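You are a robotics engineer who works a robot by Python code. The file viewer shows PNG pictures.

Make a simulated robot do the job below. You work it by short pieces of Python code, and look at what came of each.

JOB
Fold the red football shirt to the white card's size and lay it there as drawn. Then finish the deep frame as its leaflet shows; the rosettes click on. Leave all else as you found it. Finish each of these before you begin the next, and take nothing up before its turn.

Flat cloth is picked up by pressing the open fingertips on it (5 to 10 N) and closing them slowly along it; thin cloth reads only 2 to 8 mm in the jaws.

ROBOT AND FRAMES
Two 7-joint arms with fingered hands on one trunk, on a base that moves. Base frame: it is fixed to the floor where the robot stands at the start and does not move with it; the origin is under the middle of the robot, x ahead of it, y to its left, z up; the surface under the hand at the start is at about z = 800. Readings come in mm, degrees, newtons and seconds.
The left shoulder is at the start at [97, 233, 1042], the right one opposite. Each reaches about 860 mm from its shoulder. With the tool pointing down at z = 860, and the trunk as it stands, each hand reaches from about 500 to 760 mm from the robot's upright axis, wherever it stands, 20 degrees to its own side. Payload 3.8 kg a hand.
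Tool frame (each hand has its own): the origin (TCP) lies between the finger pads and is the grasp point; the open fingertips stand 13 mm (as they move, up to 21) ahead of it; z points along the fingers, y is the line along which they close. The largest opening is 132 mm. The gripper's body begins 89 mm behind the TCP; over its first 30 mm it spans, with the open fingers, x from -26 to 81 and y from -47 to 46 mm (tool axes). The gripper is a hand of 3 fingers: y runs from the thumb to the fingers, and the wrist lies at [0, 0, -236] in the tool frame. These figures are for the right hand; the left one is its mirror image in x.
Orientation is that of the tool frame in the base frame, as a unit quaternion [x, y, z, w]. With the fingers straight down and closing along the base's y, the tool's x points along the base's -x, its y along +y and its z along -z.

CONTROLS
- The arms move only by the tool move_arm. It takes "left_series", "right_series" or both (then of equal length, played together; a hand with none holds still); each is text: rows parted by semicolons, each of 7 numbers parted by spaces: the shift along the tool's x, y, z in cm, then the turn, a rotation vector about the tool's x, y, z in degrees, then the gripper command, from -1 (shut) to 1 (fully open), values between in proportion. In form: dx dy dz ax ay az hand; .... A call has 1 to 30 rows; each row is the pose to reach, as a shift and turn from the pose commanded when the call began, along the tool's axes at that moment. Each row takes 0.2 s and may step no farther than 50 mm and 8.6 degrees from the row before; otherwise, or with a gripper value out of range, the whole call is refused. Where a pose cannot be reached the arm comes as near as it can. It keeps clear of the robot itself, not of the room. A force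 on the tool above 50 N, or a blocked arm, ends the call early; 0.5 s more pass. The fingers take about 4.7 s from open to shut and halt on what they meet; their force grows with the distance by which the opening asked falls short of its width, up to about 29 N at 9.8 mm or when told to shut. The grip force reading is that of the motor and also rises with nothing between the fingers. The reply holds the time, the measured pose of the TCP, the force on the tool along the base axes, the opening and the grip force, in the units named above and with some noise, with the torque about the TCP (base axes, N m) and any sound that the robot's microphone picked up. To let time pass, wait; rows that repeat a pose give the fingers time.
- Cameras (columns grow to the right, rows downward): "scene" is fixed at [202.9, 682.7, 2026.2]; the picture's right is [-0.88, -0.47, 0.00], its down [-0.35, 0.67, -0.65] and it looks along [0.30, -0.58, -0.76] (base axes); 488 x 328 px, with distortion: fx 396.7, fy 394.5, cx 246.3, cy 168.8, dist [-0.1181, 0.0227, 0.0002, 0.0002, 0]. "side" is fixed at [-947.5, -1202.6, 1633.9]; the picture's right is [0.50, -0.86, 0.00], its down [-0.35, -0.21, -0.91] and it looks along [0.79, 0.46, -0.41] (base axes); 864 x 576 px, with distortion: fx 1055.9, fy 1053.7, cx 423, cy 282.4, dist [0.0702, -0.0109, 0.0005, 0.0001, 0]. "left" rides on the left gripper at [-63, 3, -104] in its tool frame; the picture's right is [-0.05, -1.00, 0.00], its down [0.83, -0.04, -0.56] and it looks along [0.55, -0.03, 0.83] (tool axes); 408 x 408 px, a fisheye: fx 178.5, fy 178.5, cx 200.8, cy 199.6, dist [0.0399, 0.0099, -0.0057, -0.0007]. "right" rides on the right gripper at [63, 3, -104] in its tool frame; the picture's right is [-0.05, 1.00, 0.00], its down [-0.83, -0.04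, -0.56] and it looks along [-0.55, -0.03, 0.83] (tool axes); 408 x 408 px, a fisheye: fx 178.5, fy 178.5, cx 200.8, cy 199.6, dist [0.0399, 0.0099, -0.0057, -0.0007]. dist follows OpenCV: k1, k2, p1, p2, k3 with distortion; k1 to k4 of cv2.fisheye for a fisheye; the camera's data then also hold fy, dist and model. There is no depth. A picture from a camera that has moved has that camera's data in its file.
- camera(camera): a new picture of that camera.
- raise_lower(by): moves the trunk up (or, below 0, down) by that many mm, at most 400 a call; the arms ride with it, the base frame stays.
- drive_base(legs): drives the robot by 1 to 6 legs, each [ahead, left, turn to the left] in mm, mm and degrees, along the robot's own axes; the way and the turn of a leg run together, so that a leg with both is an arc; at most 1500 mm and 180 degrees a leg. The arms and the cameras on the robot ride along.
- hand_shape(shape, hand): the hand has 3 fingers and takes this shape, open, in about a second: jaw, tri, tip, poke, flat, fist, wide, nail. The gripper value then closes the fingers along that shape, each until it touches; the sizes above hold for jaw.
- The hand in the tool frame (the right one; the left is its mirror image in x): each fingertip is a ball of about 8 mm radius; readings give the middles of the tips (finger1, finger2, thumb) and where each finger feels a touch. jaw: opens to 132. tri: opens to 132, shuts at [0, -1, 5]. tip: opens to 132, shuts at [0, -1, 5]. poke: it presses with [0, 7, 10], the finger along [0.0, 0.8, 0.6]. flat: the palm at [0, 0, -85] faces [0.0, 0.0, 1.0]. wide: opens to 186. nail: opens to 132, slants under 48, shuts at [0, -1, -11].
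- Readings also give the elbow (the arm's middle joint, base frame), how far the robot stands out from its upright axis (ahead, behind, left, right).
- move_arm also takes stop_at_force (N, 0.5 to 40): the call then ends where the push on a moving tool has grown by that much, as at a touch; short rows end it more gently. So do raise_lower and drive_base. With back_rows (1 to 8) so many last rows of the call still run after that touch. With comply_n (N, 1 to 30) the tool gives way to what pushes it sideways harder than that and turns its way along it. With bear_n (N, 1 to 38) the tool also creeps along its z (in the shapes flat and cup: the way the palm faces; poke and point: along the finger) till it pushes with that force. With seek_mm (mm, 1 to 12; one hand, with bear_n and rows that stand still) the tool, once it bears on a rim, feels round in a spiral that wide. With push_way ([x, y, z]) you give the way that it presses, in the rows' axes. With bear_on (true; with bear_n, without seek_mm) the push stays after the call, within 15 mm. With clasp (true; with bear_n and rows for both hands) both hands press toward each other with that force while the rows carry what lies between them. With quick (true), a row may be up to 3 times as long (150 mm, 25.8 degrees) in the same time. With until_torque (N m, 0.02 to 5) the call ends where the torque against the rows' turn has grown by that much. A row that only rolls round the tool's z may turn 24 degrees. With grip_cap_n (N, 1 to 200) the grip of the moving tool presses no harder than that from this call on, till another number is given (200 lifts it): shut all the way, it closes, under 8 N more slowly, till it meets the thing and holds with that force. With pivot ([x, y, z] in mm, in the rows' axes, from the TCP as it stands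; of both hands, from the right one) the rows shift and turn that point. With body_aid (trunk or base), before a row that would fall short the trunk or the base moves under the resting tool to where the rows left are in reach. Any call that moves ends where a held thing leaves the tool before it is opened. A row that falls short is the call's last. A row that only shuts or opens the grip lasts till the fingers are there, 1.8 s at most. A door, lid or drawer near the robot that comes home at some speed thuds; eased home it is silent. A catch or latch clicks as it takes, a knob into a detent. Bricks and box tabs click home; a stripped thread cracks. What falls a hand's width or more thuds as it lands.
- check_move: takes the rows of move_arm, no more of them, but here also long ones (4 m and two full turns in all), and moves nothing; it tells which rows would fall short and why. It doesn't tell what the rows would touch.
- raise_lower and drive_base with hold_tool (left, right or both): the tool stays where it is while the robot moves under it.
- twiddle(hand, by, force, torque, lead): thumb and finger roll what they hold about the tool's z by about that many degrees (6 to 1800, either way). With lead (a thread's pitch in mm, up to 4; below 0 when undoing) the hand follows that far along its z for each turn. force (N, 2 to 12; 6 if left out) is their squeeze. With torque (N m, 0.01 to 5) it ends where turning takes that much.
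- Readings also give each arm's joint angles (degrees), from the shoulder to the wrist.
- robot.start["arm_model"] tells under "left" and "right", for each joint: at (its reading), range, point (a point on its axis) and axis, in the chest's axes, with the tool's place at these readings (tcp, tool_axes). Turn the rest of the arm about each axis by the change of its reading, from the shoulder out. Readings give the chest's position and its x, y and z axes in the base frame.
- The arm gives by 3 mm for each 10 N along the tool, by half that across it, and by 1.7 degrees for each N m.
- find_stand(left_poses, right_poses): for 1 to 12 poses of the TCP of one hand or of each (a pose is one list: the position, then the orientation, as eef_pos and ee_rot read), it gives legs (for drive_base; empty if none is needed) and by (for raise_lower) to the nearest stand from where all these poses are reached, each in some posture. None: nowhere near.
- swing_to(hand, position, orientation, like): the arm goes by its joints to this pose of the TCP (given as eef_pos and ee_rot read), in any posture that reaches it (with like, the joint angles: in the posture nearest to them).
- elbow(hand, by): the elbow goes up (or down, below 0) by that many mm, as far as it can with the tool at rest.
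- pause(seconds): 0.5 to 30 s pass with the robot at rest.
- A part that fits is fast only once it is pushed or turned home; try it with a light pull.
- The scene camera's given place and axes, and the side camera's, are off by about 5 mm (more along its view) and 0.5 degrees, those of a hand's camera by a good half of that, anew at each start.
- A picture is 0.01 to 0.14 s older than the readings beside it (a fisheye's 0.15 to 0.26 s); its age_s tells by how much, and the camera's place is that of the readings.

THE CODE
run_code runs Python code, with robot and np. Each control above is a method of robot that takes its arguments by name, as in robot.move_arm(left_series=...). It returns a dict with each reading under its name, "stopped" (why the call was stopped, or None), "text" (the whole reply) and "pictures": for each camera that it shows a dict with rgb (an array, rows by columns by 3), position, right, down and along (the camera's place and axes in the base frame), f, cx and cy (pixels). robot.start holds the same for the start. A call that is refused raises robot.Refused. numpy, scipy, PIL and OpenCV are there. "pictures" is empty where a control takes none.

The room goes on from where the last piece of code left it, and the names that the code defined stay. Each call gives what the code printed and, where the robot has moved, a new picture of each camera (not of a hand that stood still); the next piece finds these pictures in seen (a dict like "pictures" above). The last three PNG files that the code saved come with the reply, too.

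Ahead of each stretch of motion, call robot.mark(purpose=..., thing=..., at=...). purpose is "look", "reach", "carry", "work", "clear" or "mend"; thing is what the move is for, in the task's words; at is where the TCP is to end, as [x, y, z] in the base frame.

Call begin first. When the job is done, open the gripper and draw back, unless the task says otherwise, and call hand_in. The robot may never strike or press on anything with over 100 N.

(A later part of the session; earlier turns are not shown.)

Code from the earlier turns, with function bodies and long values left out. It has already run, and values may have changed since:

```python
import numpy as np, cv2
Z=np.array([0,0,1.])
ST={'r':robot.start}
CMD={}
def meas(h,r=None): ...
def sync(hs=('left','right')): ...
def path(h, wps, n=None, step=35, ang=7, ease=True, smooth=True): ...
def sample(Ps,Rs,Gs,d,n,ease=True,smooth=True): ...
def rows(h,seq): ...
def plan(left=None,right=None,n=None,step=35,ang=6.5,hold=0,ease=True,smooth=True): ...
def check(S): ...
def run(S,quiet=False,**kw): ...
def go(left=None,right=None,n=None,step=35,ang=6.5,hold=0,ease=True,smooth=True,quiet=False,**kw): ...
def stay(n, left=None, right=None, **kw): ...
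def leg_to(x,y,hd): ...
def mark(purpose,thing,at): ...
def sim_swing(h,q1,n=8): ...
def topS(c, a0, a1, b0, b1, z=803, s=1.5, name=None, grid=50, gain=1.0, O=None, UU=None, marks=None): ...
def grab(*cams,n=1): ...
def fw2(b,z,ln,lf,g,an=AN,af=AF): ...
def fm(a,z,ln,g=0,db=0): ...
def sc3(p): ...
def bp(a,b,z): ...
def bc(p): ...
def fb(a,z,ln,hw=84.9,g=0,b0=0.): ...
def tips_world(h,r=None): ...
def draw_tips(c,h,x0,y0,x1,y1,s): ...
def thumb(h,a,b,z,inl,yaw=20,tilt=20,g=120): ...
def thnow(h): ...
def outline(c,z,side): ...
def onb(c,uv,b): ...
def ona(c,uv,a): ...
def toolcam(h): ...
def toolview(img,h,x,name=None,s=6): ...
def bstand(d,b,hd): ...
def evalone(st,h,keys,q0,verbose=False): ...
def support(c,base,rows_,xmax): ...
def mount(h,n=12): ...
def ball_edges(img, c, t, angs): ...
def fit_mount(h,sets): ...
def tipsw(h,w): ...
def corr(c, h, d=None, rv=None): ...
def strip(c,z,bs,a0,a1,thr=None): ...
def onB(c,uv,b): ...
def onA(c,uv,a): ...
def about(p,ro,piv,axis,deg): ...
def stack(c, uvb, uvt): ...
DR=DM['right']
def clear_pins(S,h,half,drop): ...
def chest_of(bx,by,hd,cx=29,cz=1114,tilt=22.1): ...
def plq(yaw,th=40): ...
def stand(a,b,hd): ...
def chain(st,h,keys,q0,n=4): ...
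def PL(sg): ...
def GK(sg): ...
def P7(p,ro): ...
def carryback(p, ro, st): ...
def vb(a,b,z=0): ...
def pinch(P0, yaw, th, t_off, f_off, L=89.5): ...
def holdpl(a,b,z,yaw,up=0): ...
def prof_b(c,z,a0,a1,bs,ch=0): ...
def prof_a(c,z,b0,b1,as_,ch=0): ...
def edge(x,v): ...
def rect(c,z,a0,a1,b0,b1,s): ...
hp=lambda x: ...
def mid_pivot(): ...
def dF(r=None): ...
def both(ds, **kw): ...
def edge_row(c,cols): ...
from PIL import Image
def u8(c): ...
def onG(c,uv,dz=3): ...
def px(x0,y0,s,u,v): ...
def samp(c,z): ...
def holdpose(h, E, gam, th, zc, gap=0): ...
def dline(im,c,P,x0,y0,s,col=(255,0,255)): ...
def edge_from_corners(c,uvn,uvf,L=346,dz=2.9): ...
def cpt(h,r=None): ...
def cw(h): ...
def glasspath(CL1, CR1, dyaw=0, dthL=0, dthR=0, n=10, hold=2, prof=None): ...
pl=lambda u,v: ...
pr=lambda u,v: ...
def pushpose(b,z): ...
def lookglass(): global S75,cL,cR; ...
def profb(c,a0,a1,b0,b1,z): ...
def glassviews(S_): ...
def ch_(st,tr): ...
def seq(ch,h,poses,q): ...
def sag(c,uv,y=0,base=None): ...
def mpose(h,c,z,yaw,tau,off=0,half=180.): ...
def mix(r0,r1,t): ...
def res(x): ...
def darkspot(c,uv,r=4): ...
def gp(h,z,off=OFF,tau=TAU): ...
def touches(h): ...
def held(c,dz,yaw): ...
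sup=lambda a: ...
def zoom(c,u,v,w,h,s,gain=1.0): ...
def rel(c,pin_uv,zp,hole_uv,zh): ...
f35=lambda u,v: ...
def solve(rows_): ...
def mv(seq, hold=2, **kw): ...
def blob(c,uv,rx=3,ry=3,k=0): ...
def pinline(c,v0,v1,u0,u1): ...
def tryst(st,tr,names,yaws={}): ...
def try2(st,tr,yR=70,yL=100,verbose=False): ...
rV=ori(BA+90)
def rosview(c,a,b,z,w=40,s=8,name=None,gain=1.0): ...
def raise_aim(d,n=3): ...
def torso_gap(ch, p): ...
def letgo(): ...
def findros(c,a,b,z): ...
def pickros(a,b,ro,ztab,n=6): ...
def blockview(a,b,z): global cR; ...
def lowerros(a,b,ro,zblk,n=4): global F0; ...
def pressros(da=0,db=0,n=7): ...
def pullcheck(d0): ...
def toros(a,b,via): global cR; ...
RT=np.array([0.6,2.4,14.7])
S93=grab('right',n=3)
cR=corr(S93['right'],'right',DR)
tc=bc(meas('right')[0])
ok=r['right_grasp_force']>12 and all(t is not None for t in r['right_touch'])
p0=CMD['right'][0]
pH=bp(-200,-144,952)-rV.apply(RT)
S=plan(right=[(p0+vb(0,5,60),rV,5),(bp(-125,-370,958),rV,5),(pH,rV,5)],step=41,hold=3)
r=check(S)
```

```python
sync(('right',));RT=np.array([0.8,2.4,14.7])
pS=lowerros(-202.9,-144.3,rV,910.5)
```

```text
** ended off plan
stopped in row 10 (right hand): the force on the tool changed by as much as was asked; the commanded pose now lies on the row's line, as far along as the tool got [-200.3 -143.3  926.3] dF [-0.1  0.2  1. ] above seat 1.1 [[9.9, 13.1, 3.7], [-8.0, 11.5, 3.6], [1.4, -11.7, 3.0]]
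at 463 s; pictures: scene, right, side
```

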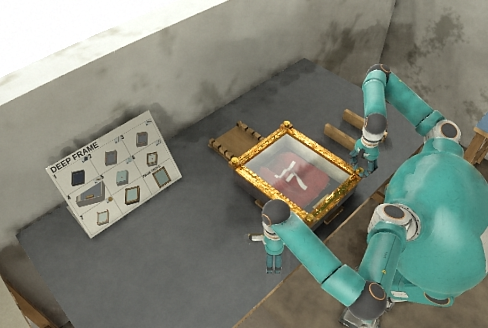

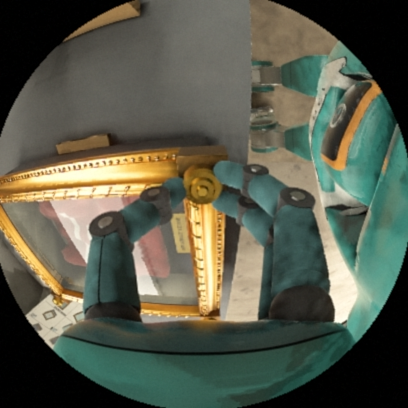

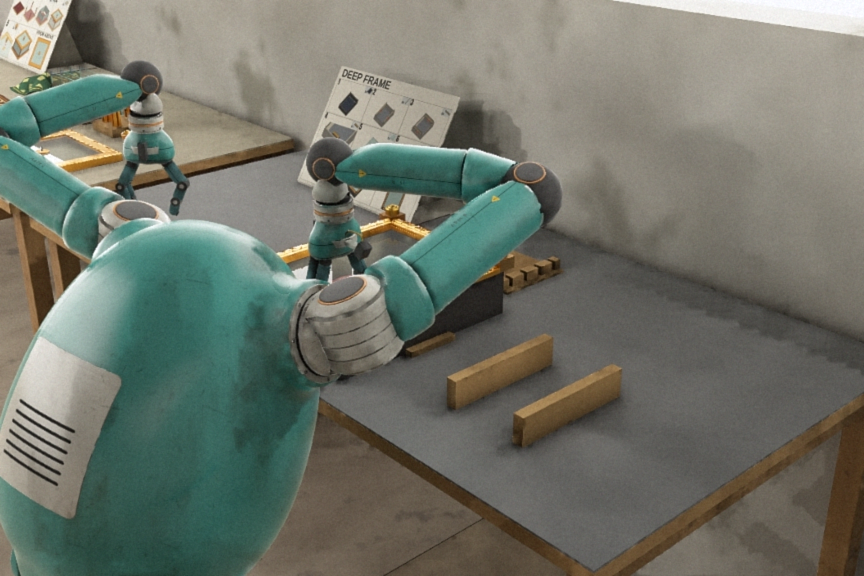

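```python
r=pressros()
if 'snap' in r['text']: f=pullcheck(7.5)
```

```text
None [-201.1 -142.7  924.1] dF [-0.4  0.1 18.2] ['heard: snap'] [[10.2, 14.5, 7.8], [-10.2, 11.6, 7.2], [0.6, -12.4, 2.6]]
z 925.0 Fz 0.5 None [] [[9.8, 13.0, 6.3], [-8.8, 11.1, 5.0], [0.1, -12.3, 3.8]]
z 925.1 Fz -2.6 None [] [[9.9, 13.9, 4.3], [-9.1, 12.2, 4.2], [1.5, -12.1, 3.3]]
at 467 s; pictures: scene, side
```

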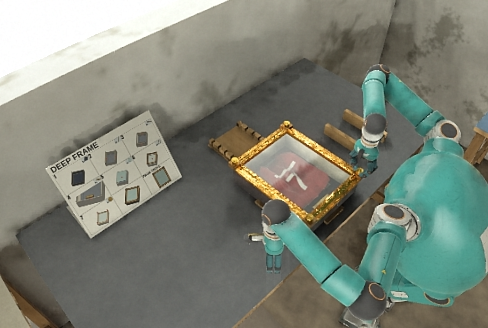

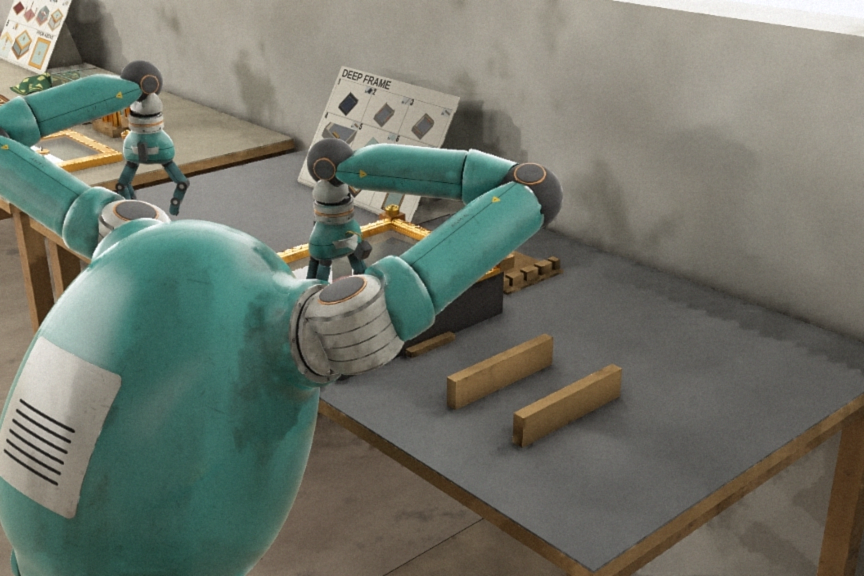

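```python
mark('clear','rosette',bp(-90,-380,1020));letgo();p0,r0=CMD['right'];sync(('left',))
S=plan(right=[(p0+Z*45,r0,42),(bp(-140,-260,1005),r0,132),(bp(-80,-390,1020),r0,132)],step=36,hold=3)
S['left']=[(CMD['left'][0],CMD['left'][1],132)]*len(S['right'])
r=check(S)
if 'every row' in r['text']: run(S)
S94=grab(n=6)
Image.fromarray(u8(S94['scene'])).crop((200,95,400,255)).resize((1400,1120),Image.LANCZOS).save('a.png')
Image.fromarray(np.hstack([u8(S94['left']),u8(S94['right'])])).resize((1632,816),Image.LANCZOS).save('b.png')
Image.fromarray(u8(S94['side'])).crop((260,60,660,460)).resize((1400,1400),Image.LANCZOS).save('c.png')
```

```text
open 43.8 [274.6, -341.8, 924.5] [-0.2, -0.3, 0.6]
check: every row is in reach
left fingertips at the last pose, as now bent (base frame): [[394.0, 185.0, 960.0], [372.0, 175.0, 960.0], [414.0, 119.0, 961.0]]
right fingertips at the last pose, as now bent (base frame): [[279.0, -614.0, 1015.0], [289.0, -592.0, 1015.0], [342.0, -622.0, 1016.0]]
t 470.7 stopped: None
  right [313.7, -612.8, 1020.4] F [-0.3, -0.5, 0.3] T [0.09, -0.06, 0.01] w 132.0 gf 0.1 q [122, 92, -52, 121, -57, 111, 74]
  left [398.2, 149.6, 965.1] F [0.5, 0.1, 0.0] T [-0.01, 0.08, -0.01] w 131.4 gf 0.0 q [115, 131, -71, 114, -67, 101, -40]
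  | left_mean force: [0.42, 0.05, -0.04]
  | right_mean force: [-0.22, -0.59, 0.45]
  | left joints allow a turn about the tool's z of: [130.0, -230.0]
  | right joints allow a turn about the tool's z of: [100.0, -250.0]
at 471 s; pictures: scene, right, left, side, a.png, b.png, c.png
```

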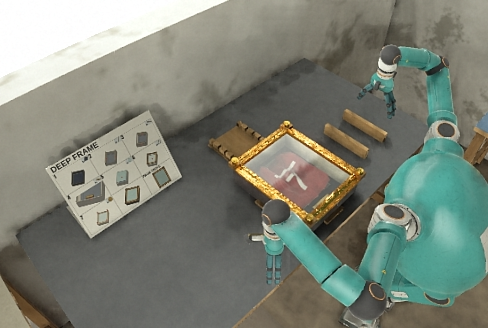

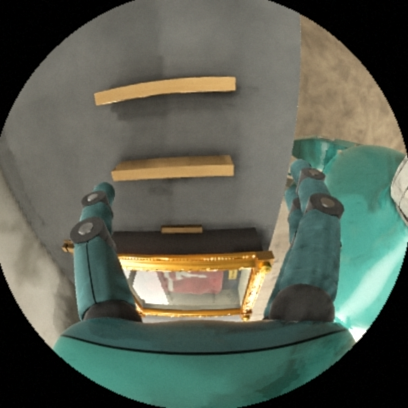

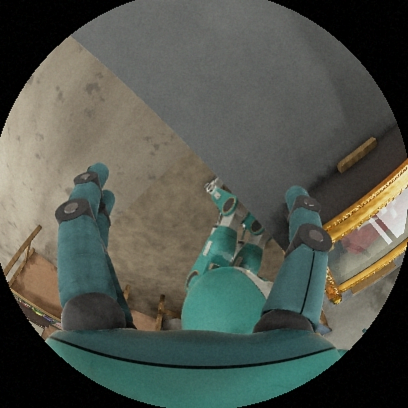

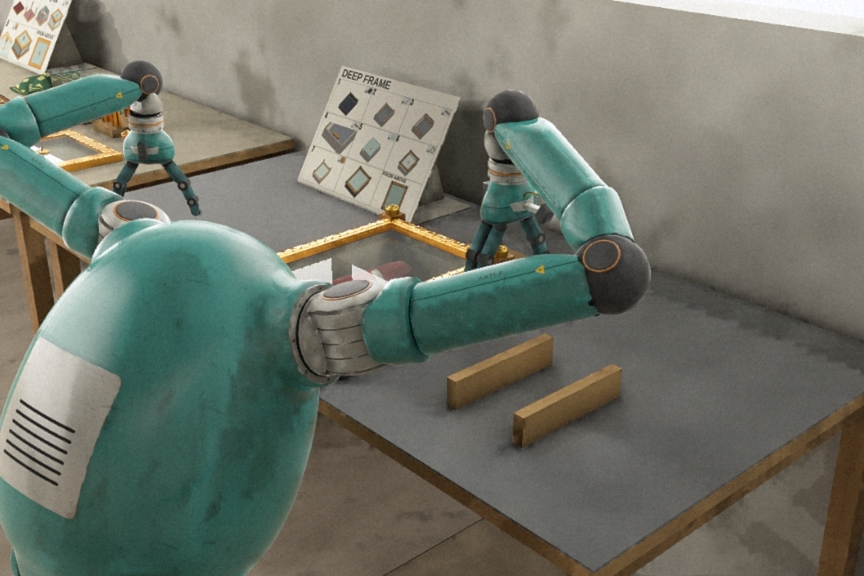

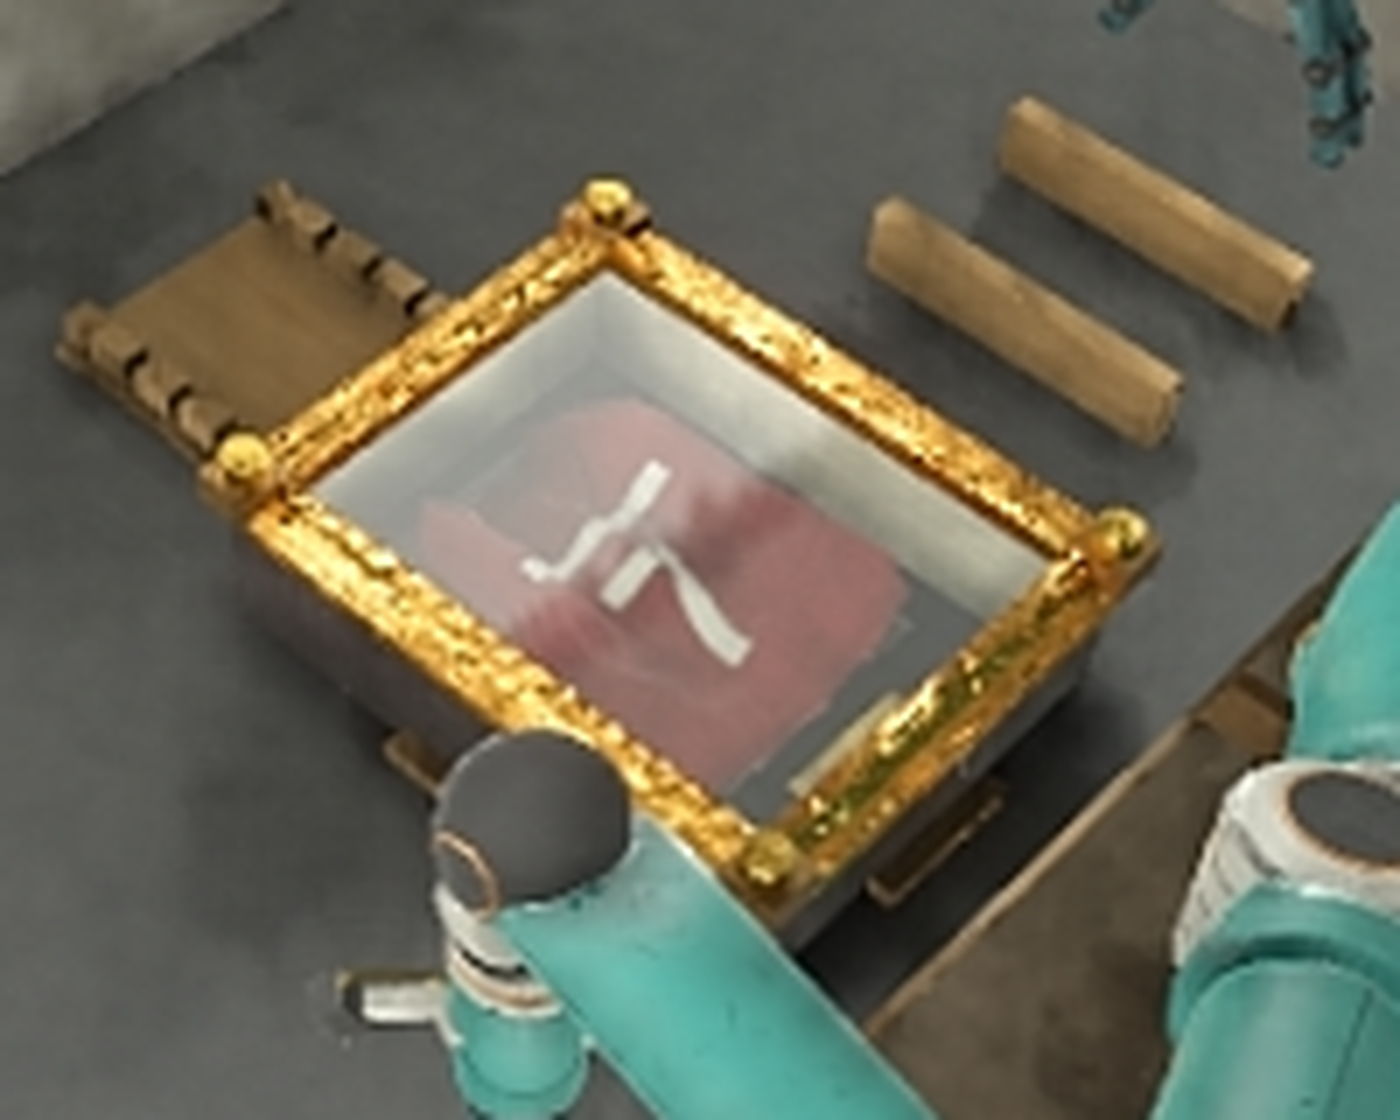

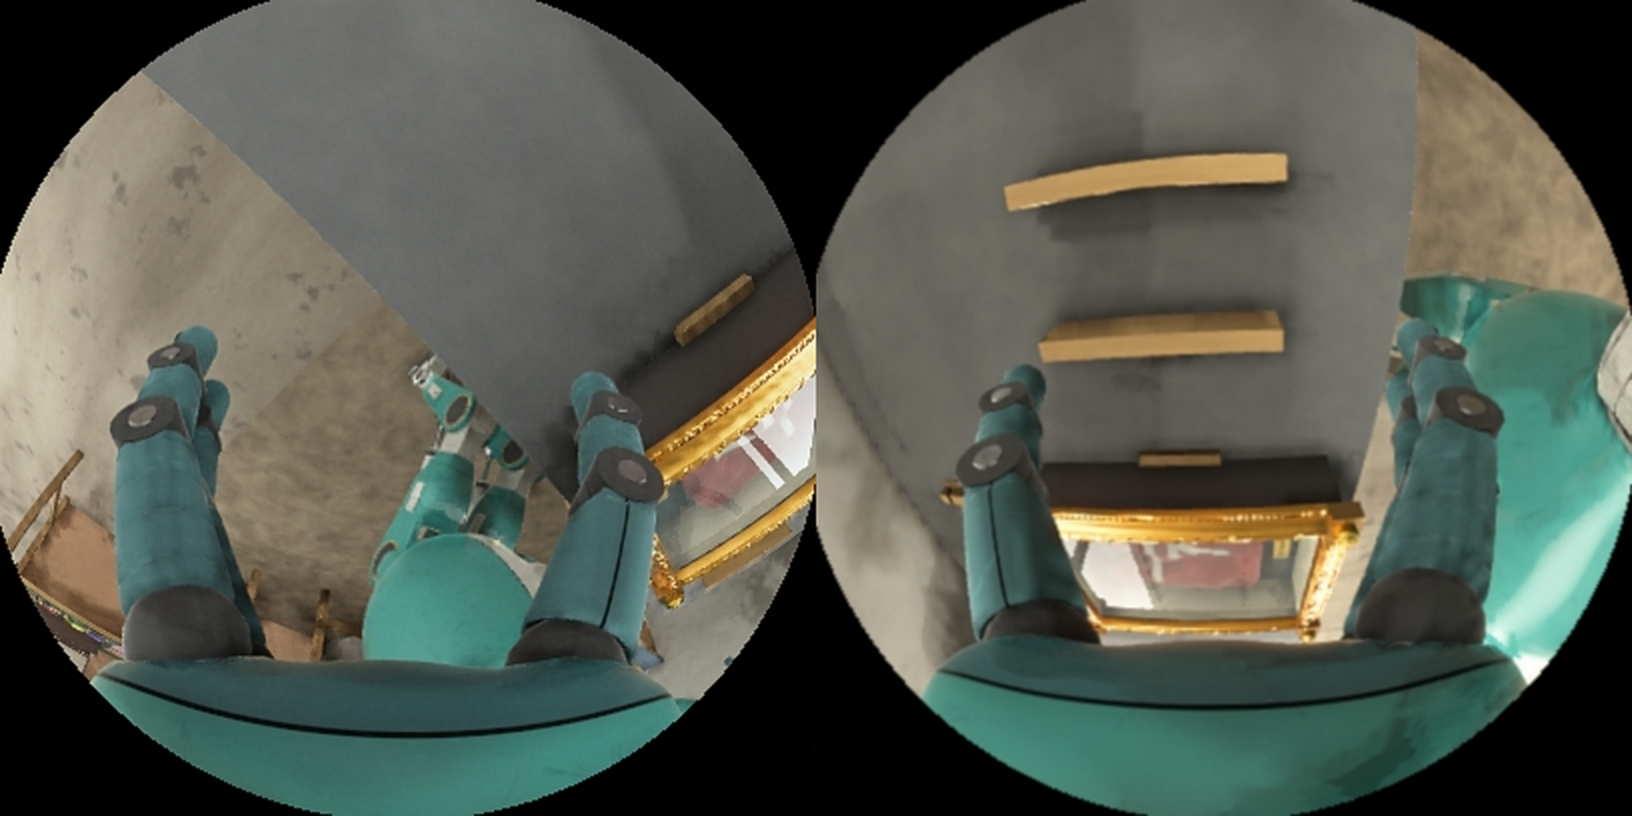

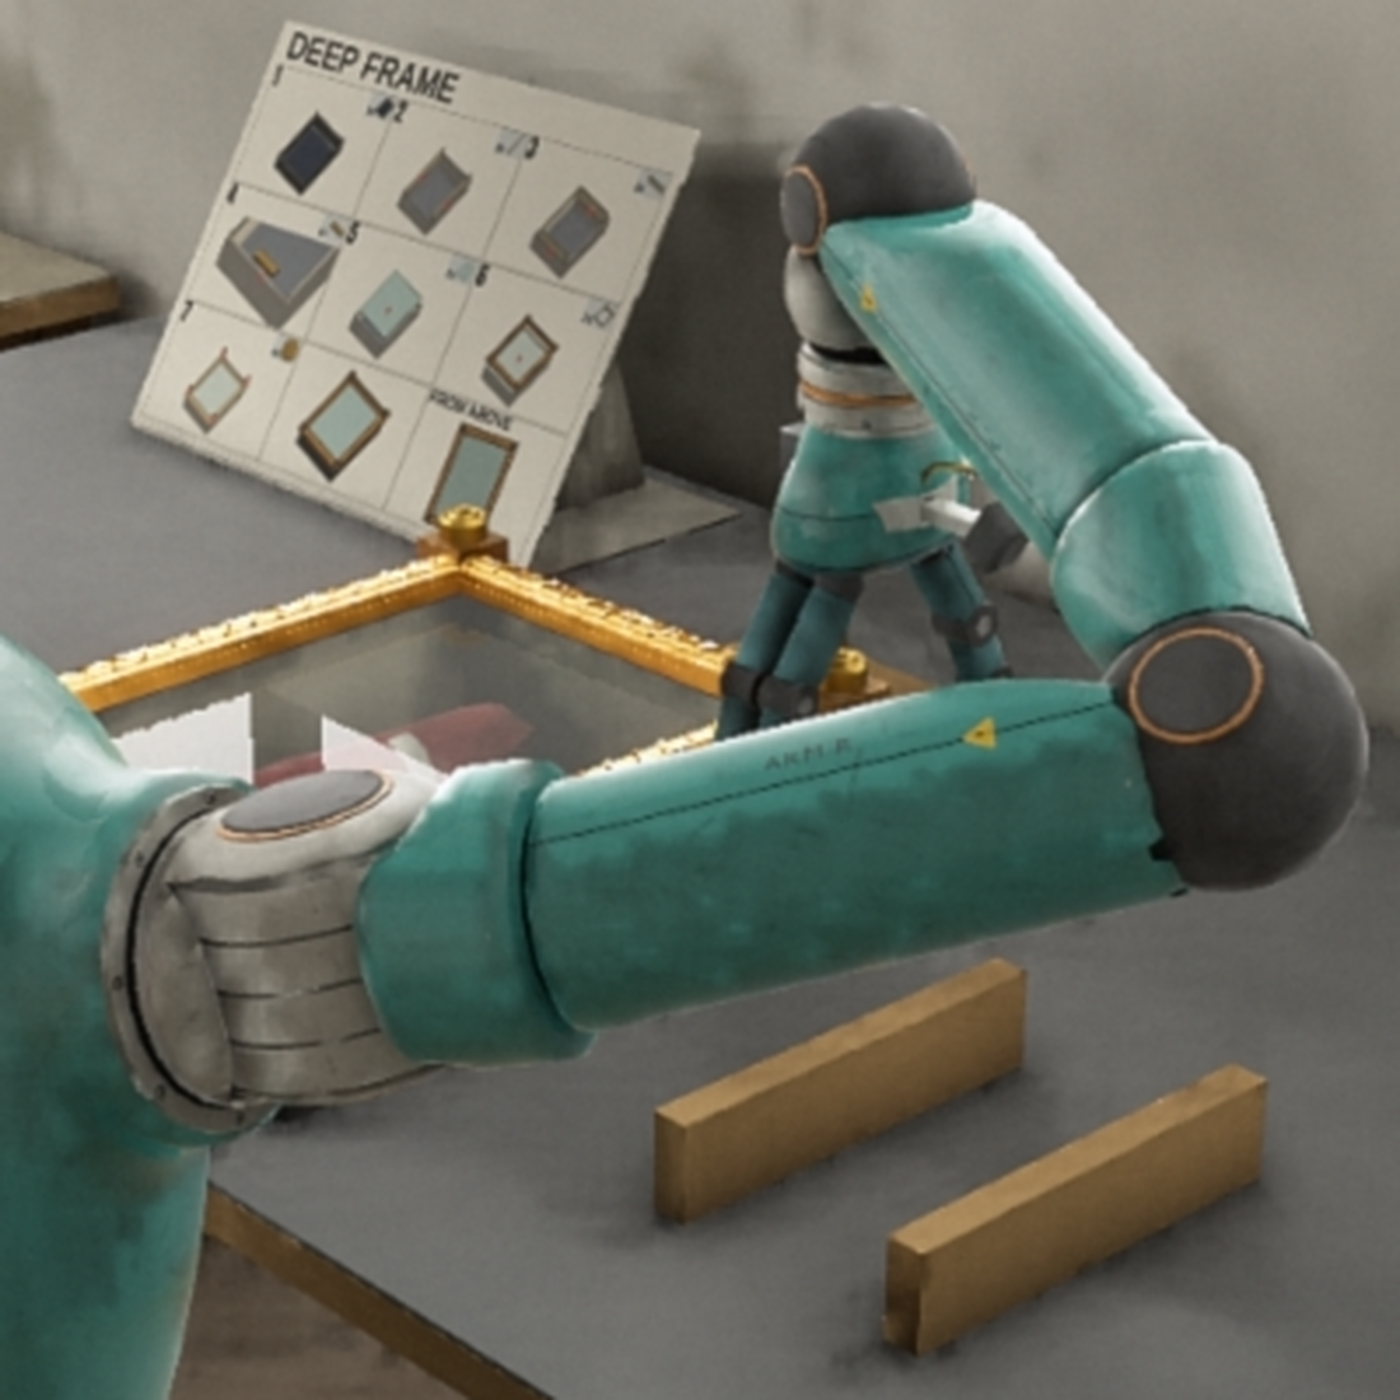

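```python
P0=robot.start['pictures']
Image.fromarray(np.vstack([np.array(Image.fromarray(u8(k)).crop((0,40,488,300)).resize((1220,650),Image.LANCZOS)) for k in (P0['scene'],S94['scene'])])).save('a.png')
Image.fromarray(np.vstack([u8(P0['side']),u8(S94['side'])])).save('b.png')
```

```text
at 471 s; pictures: a.png, b.png
```

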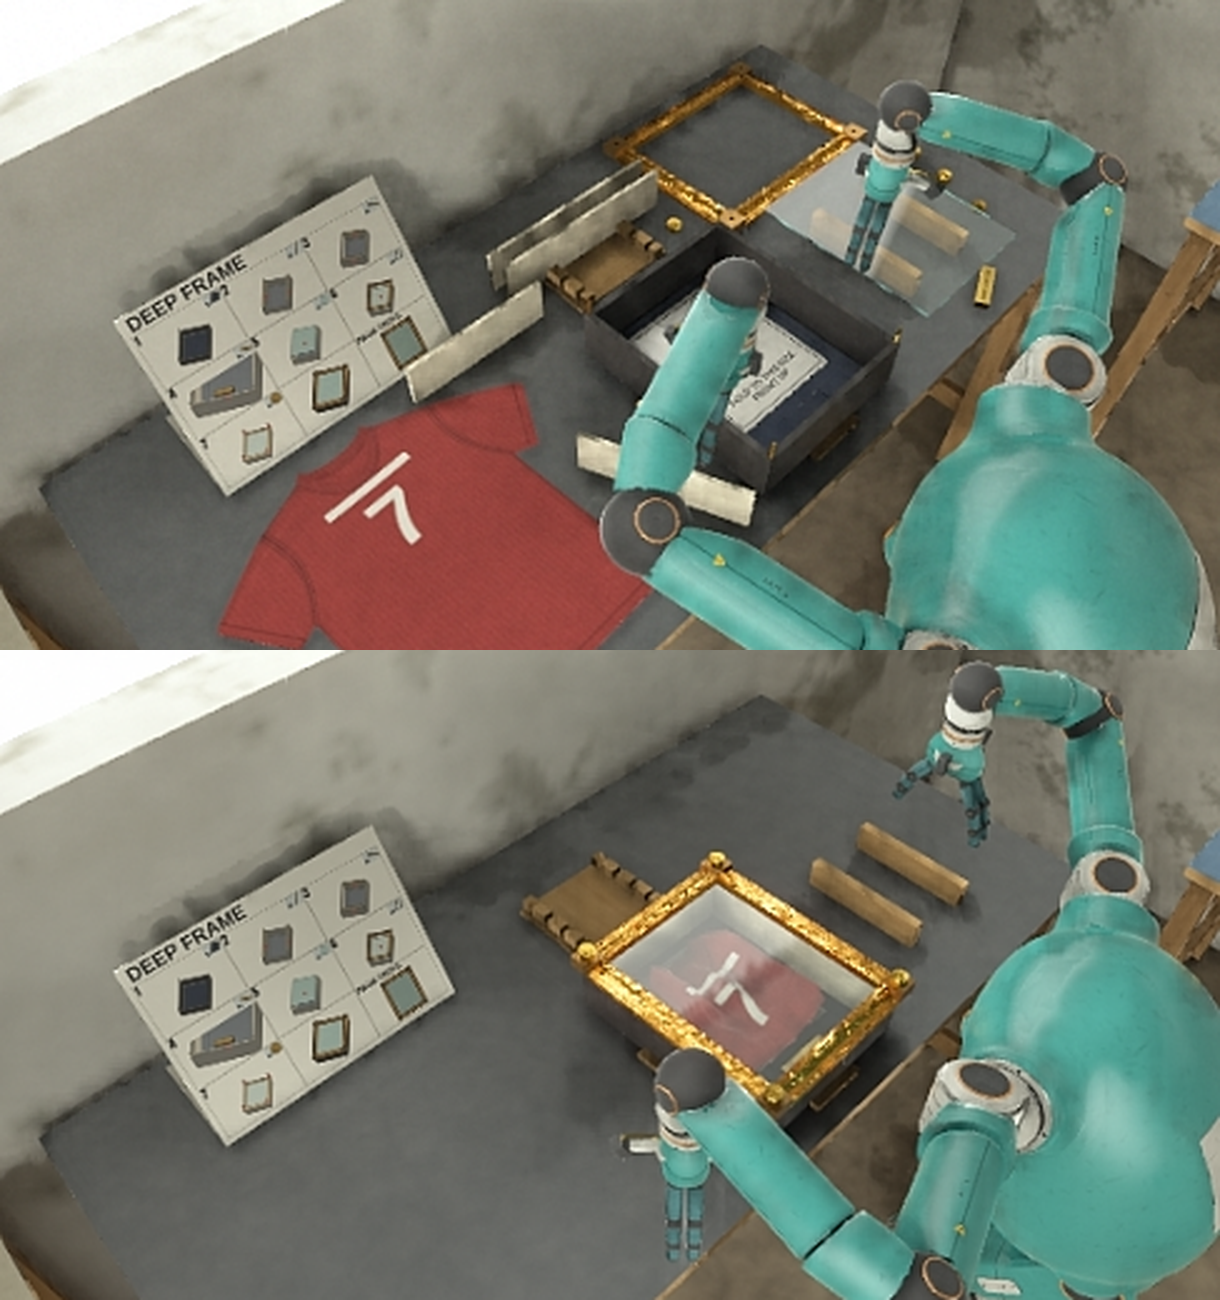

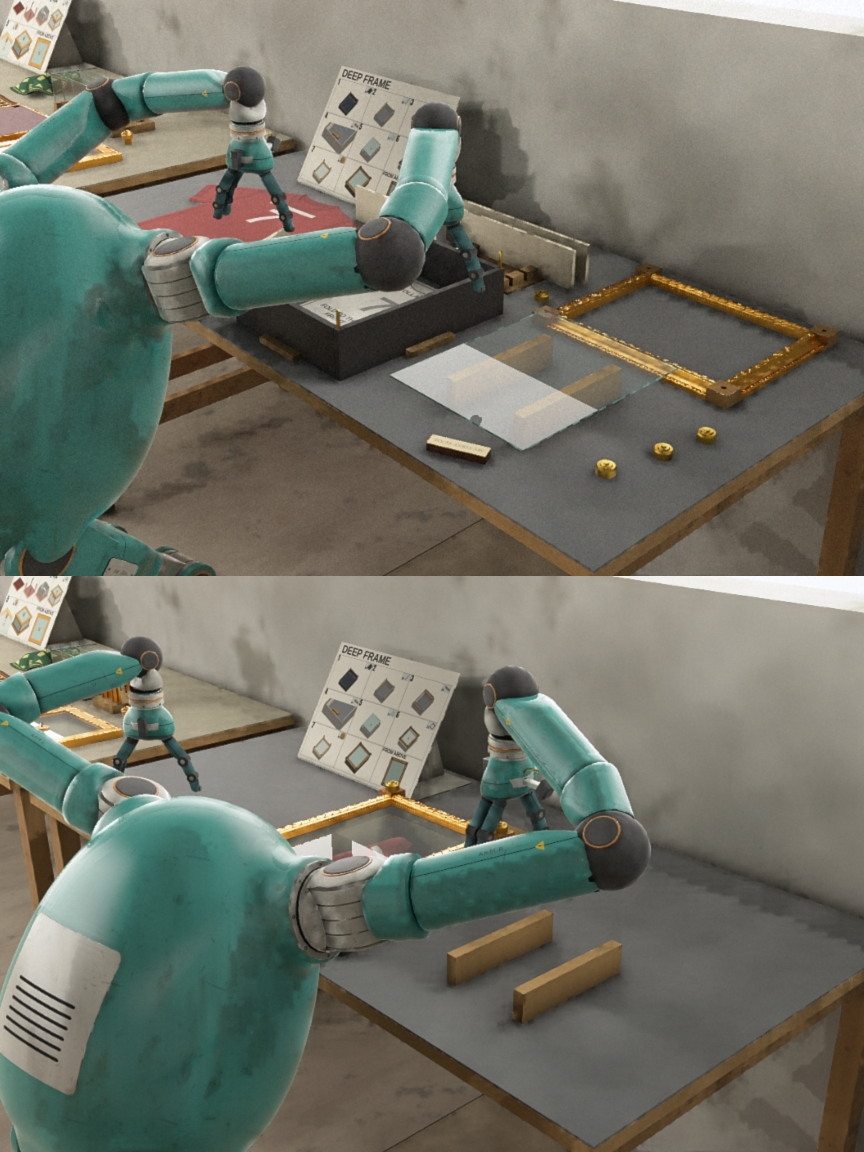

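Request:
hand_in()

```text
Handed in.
```

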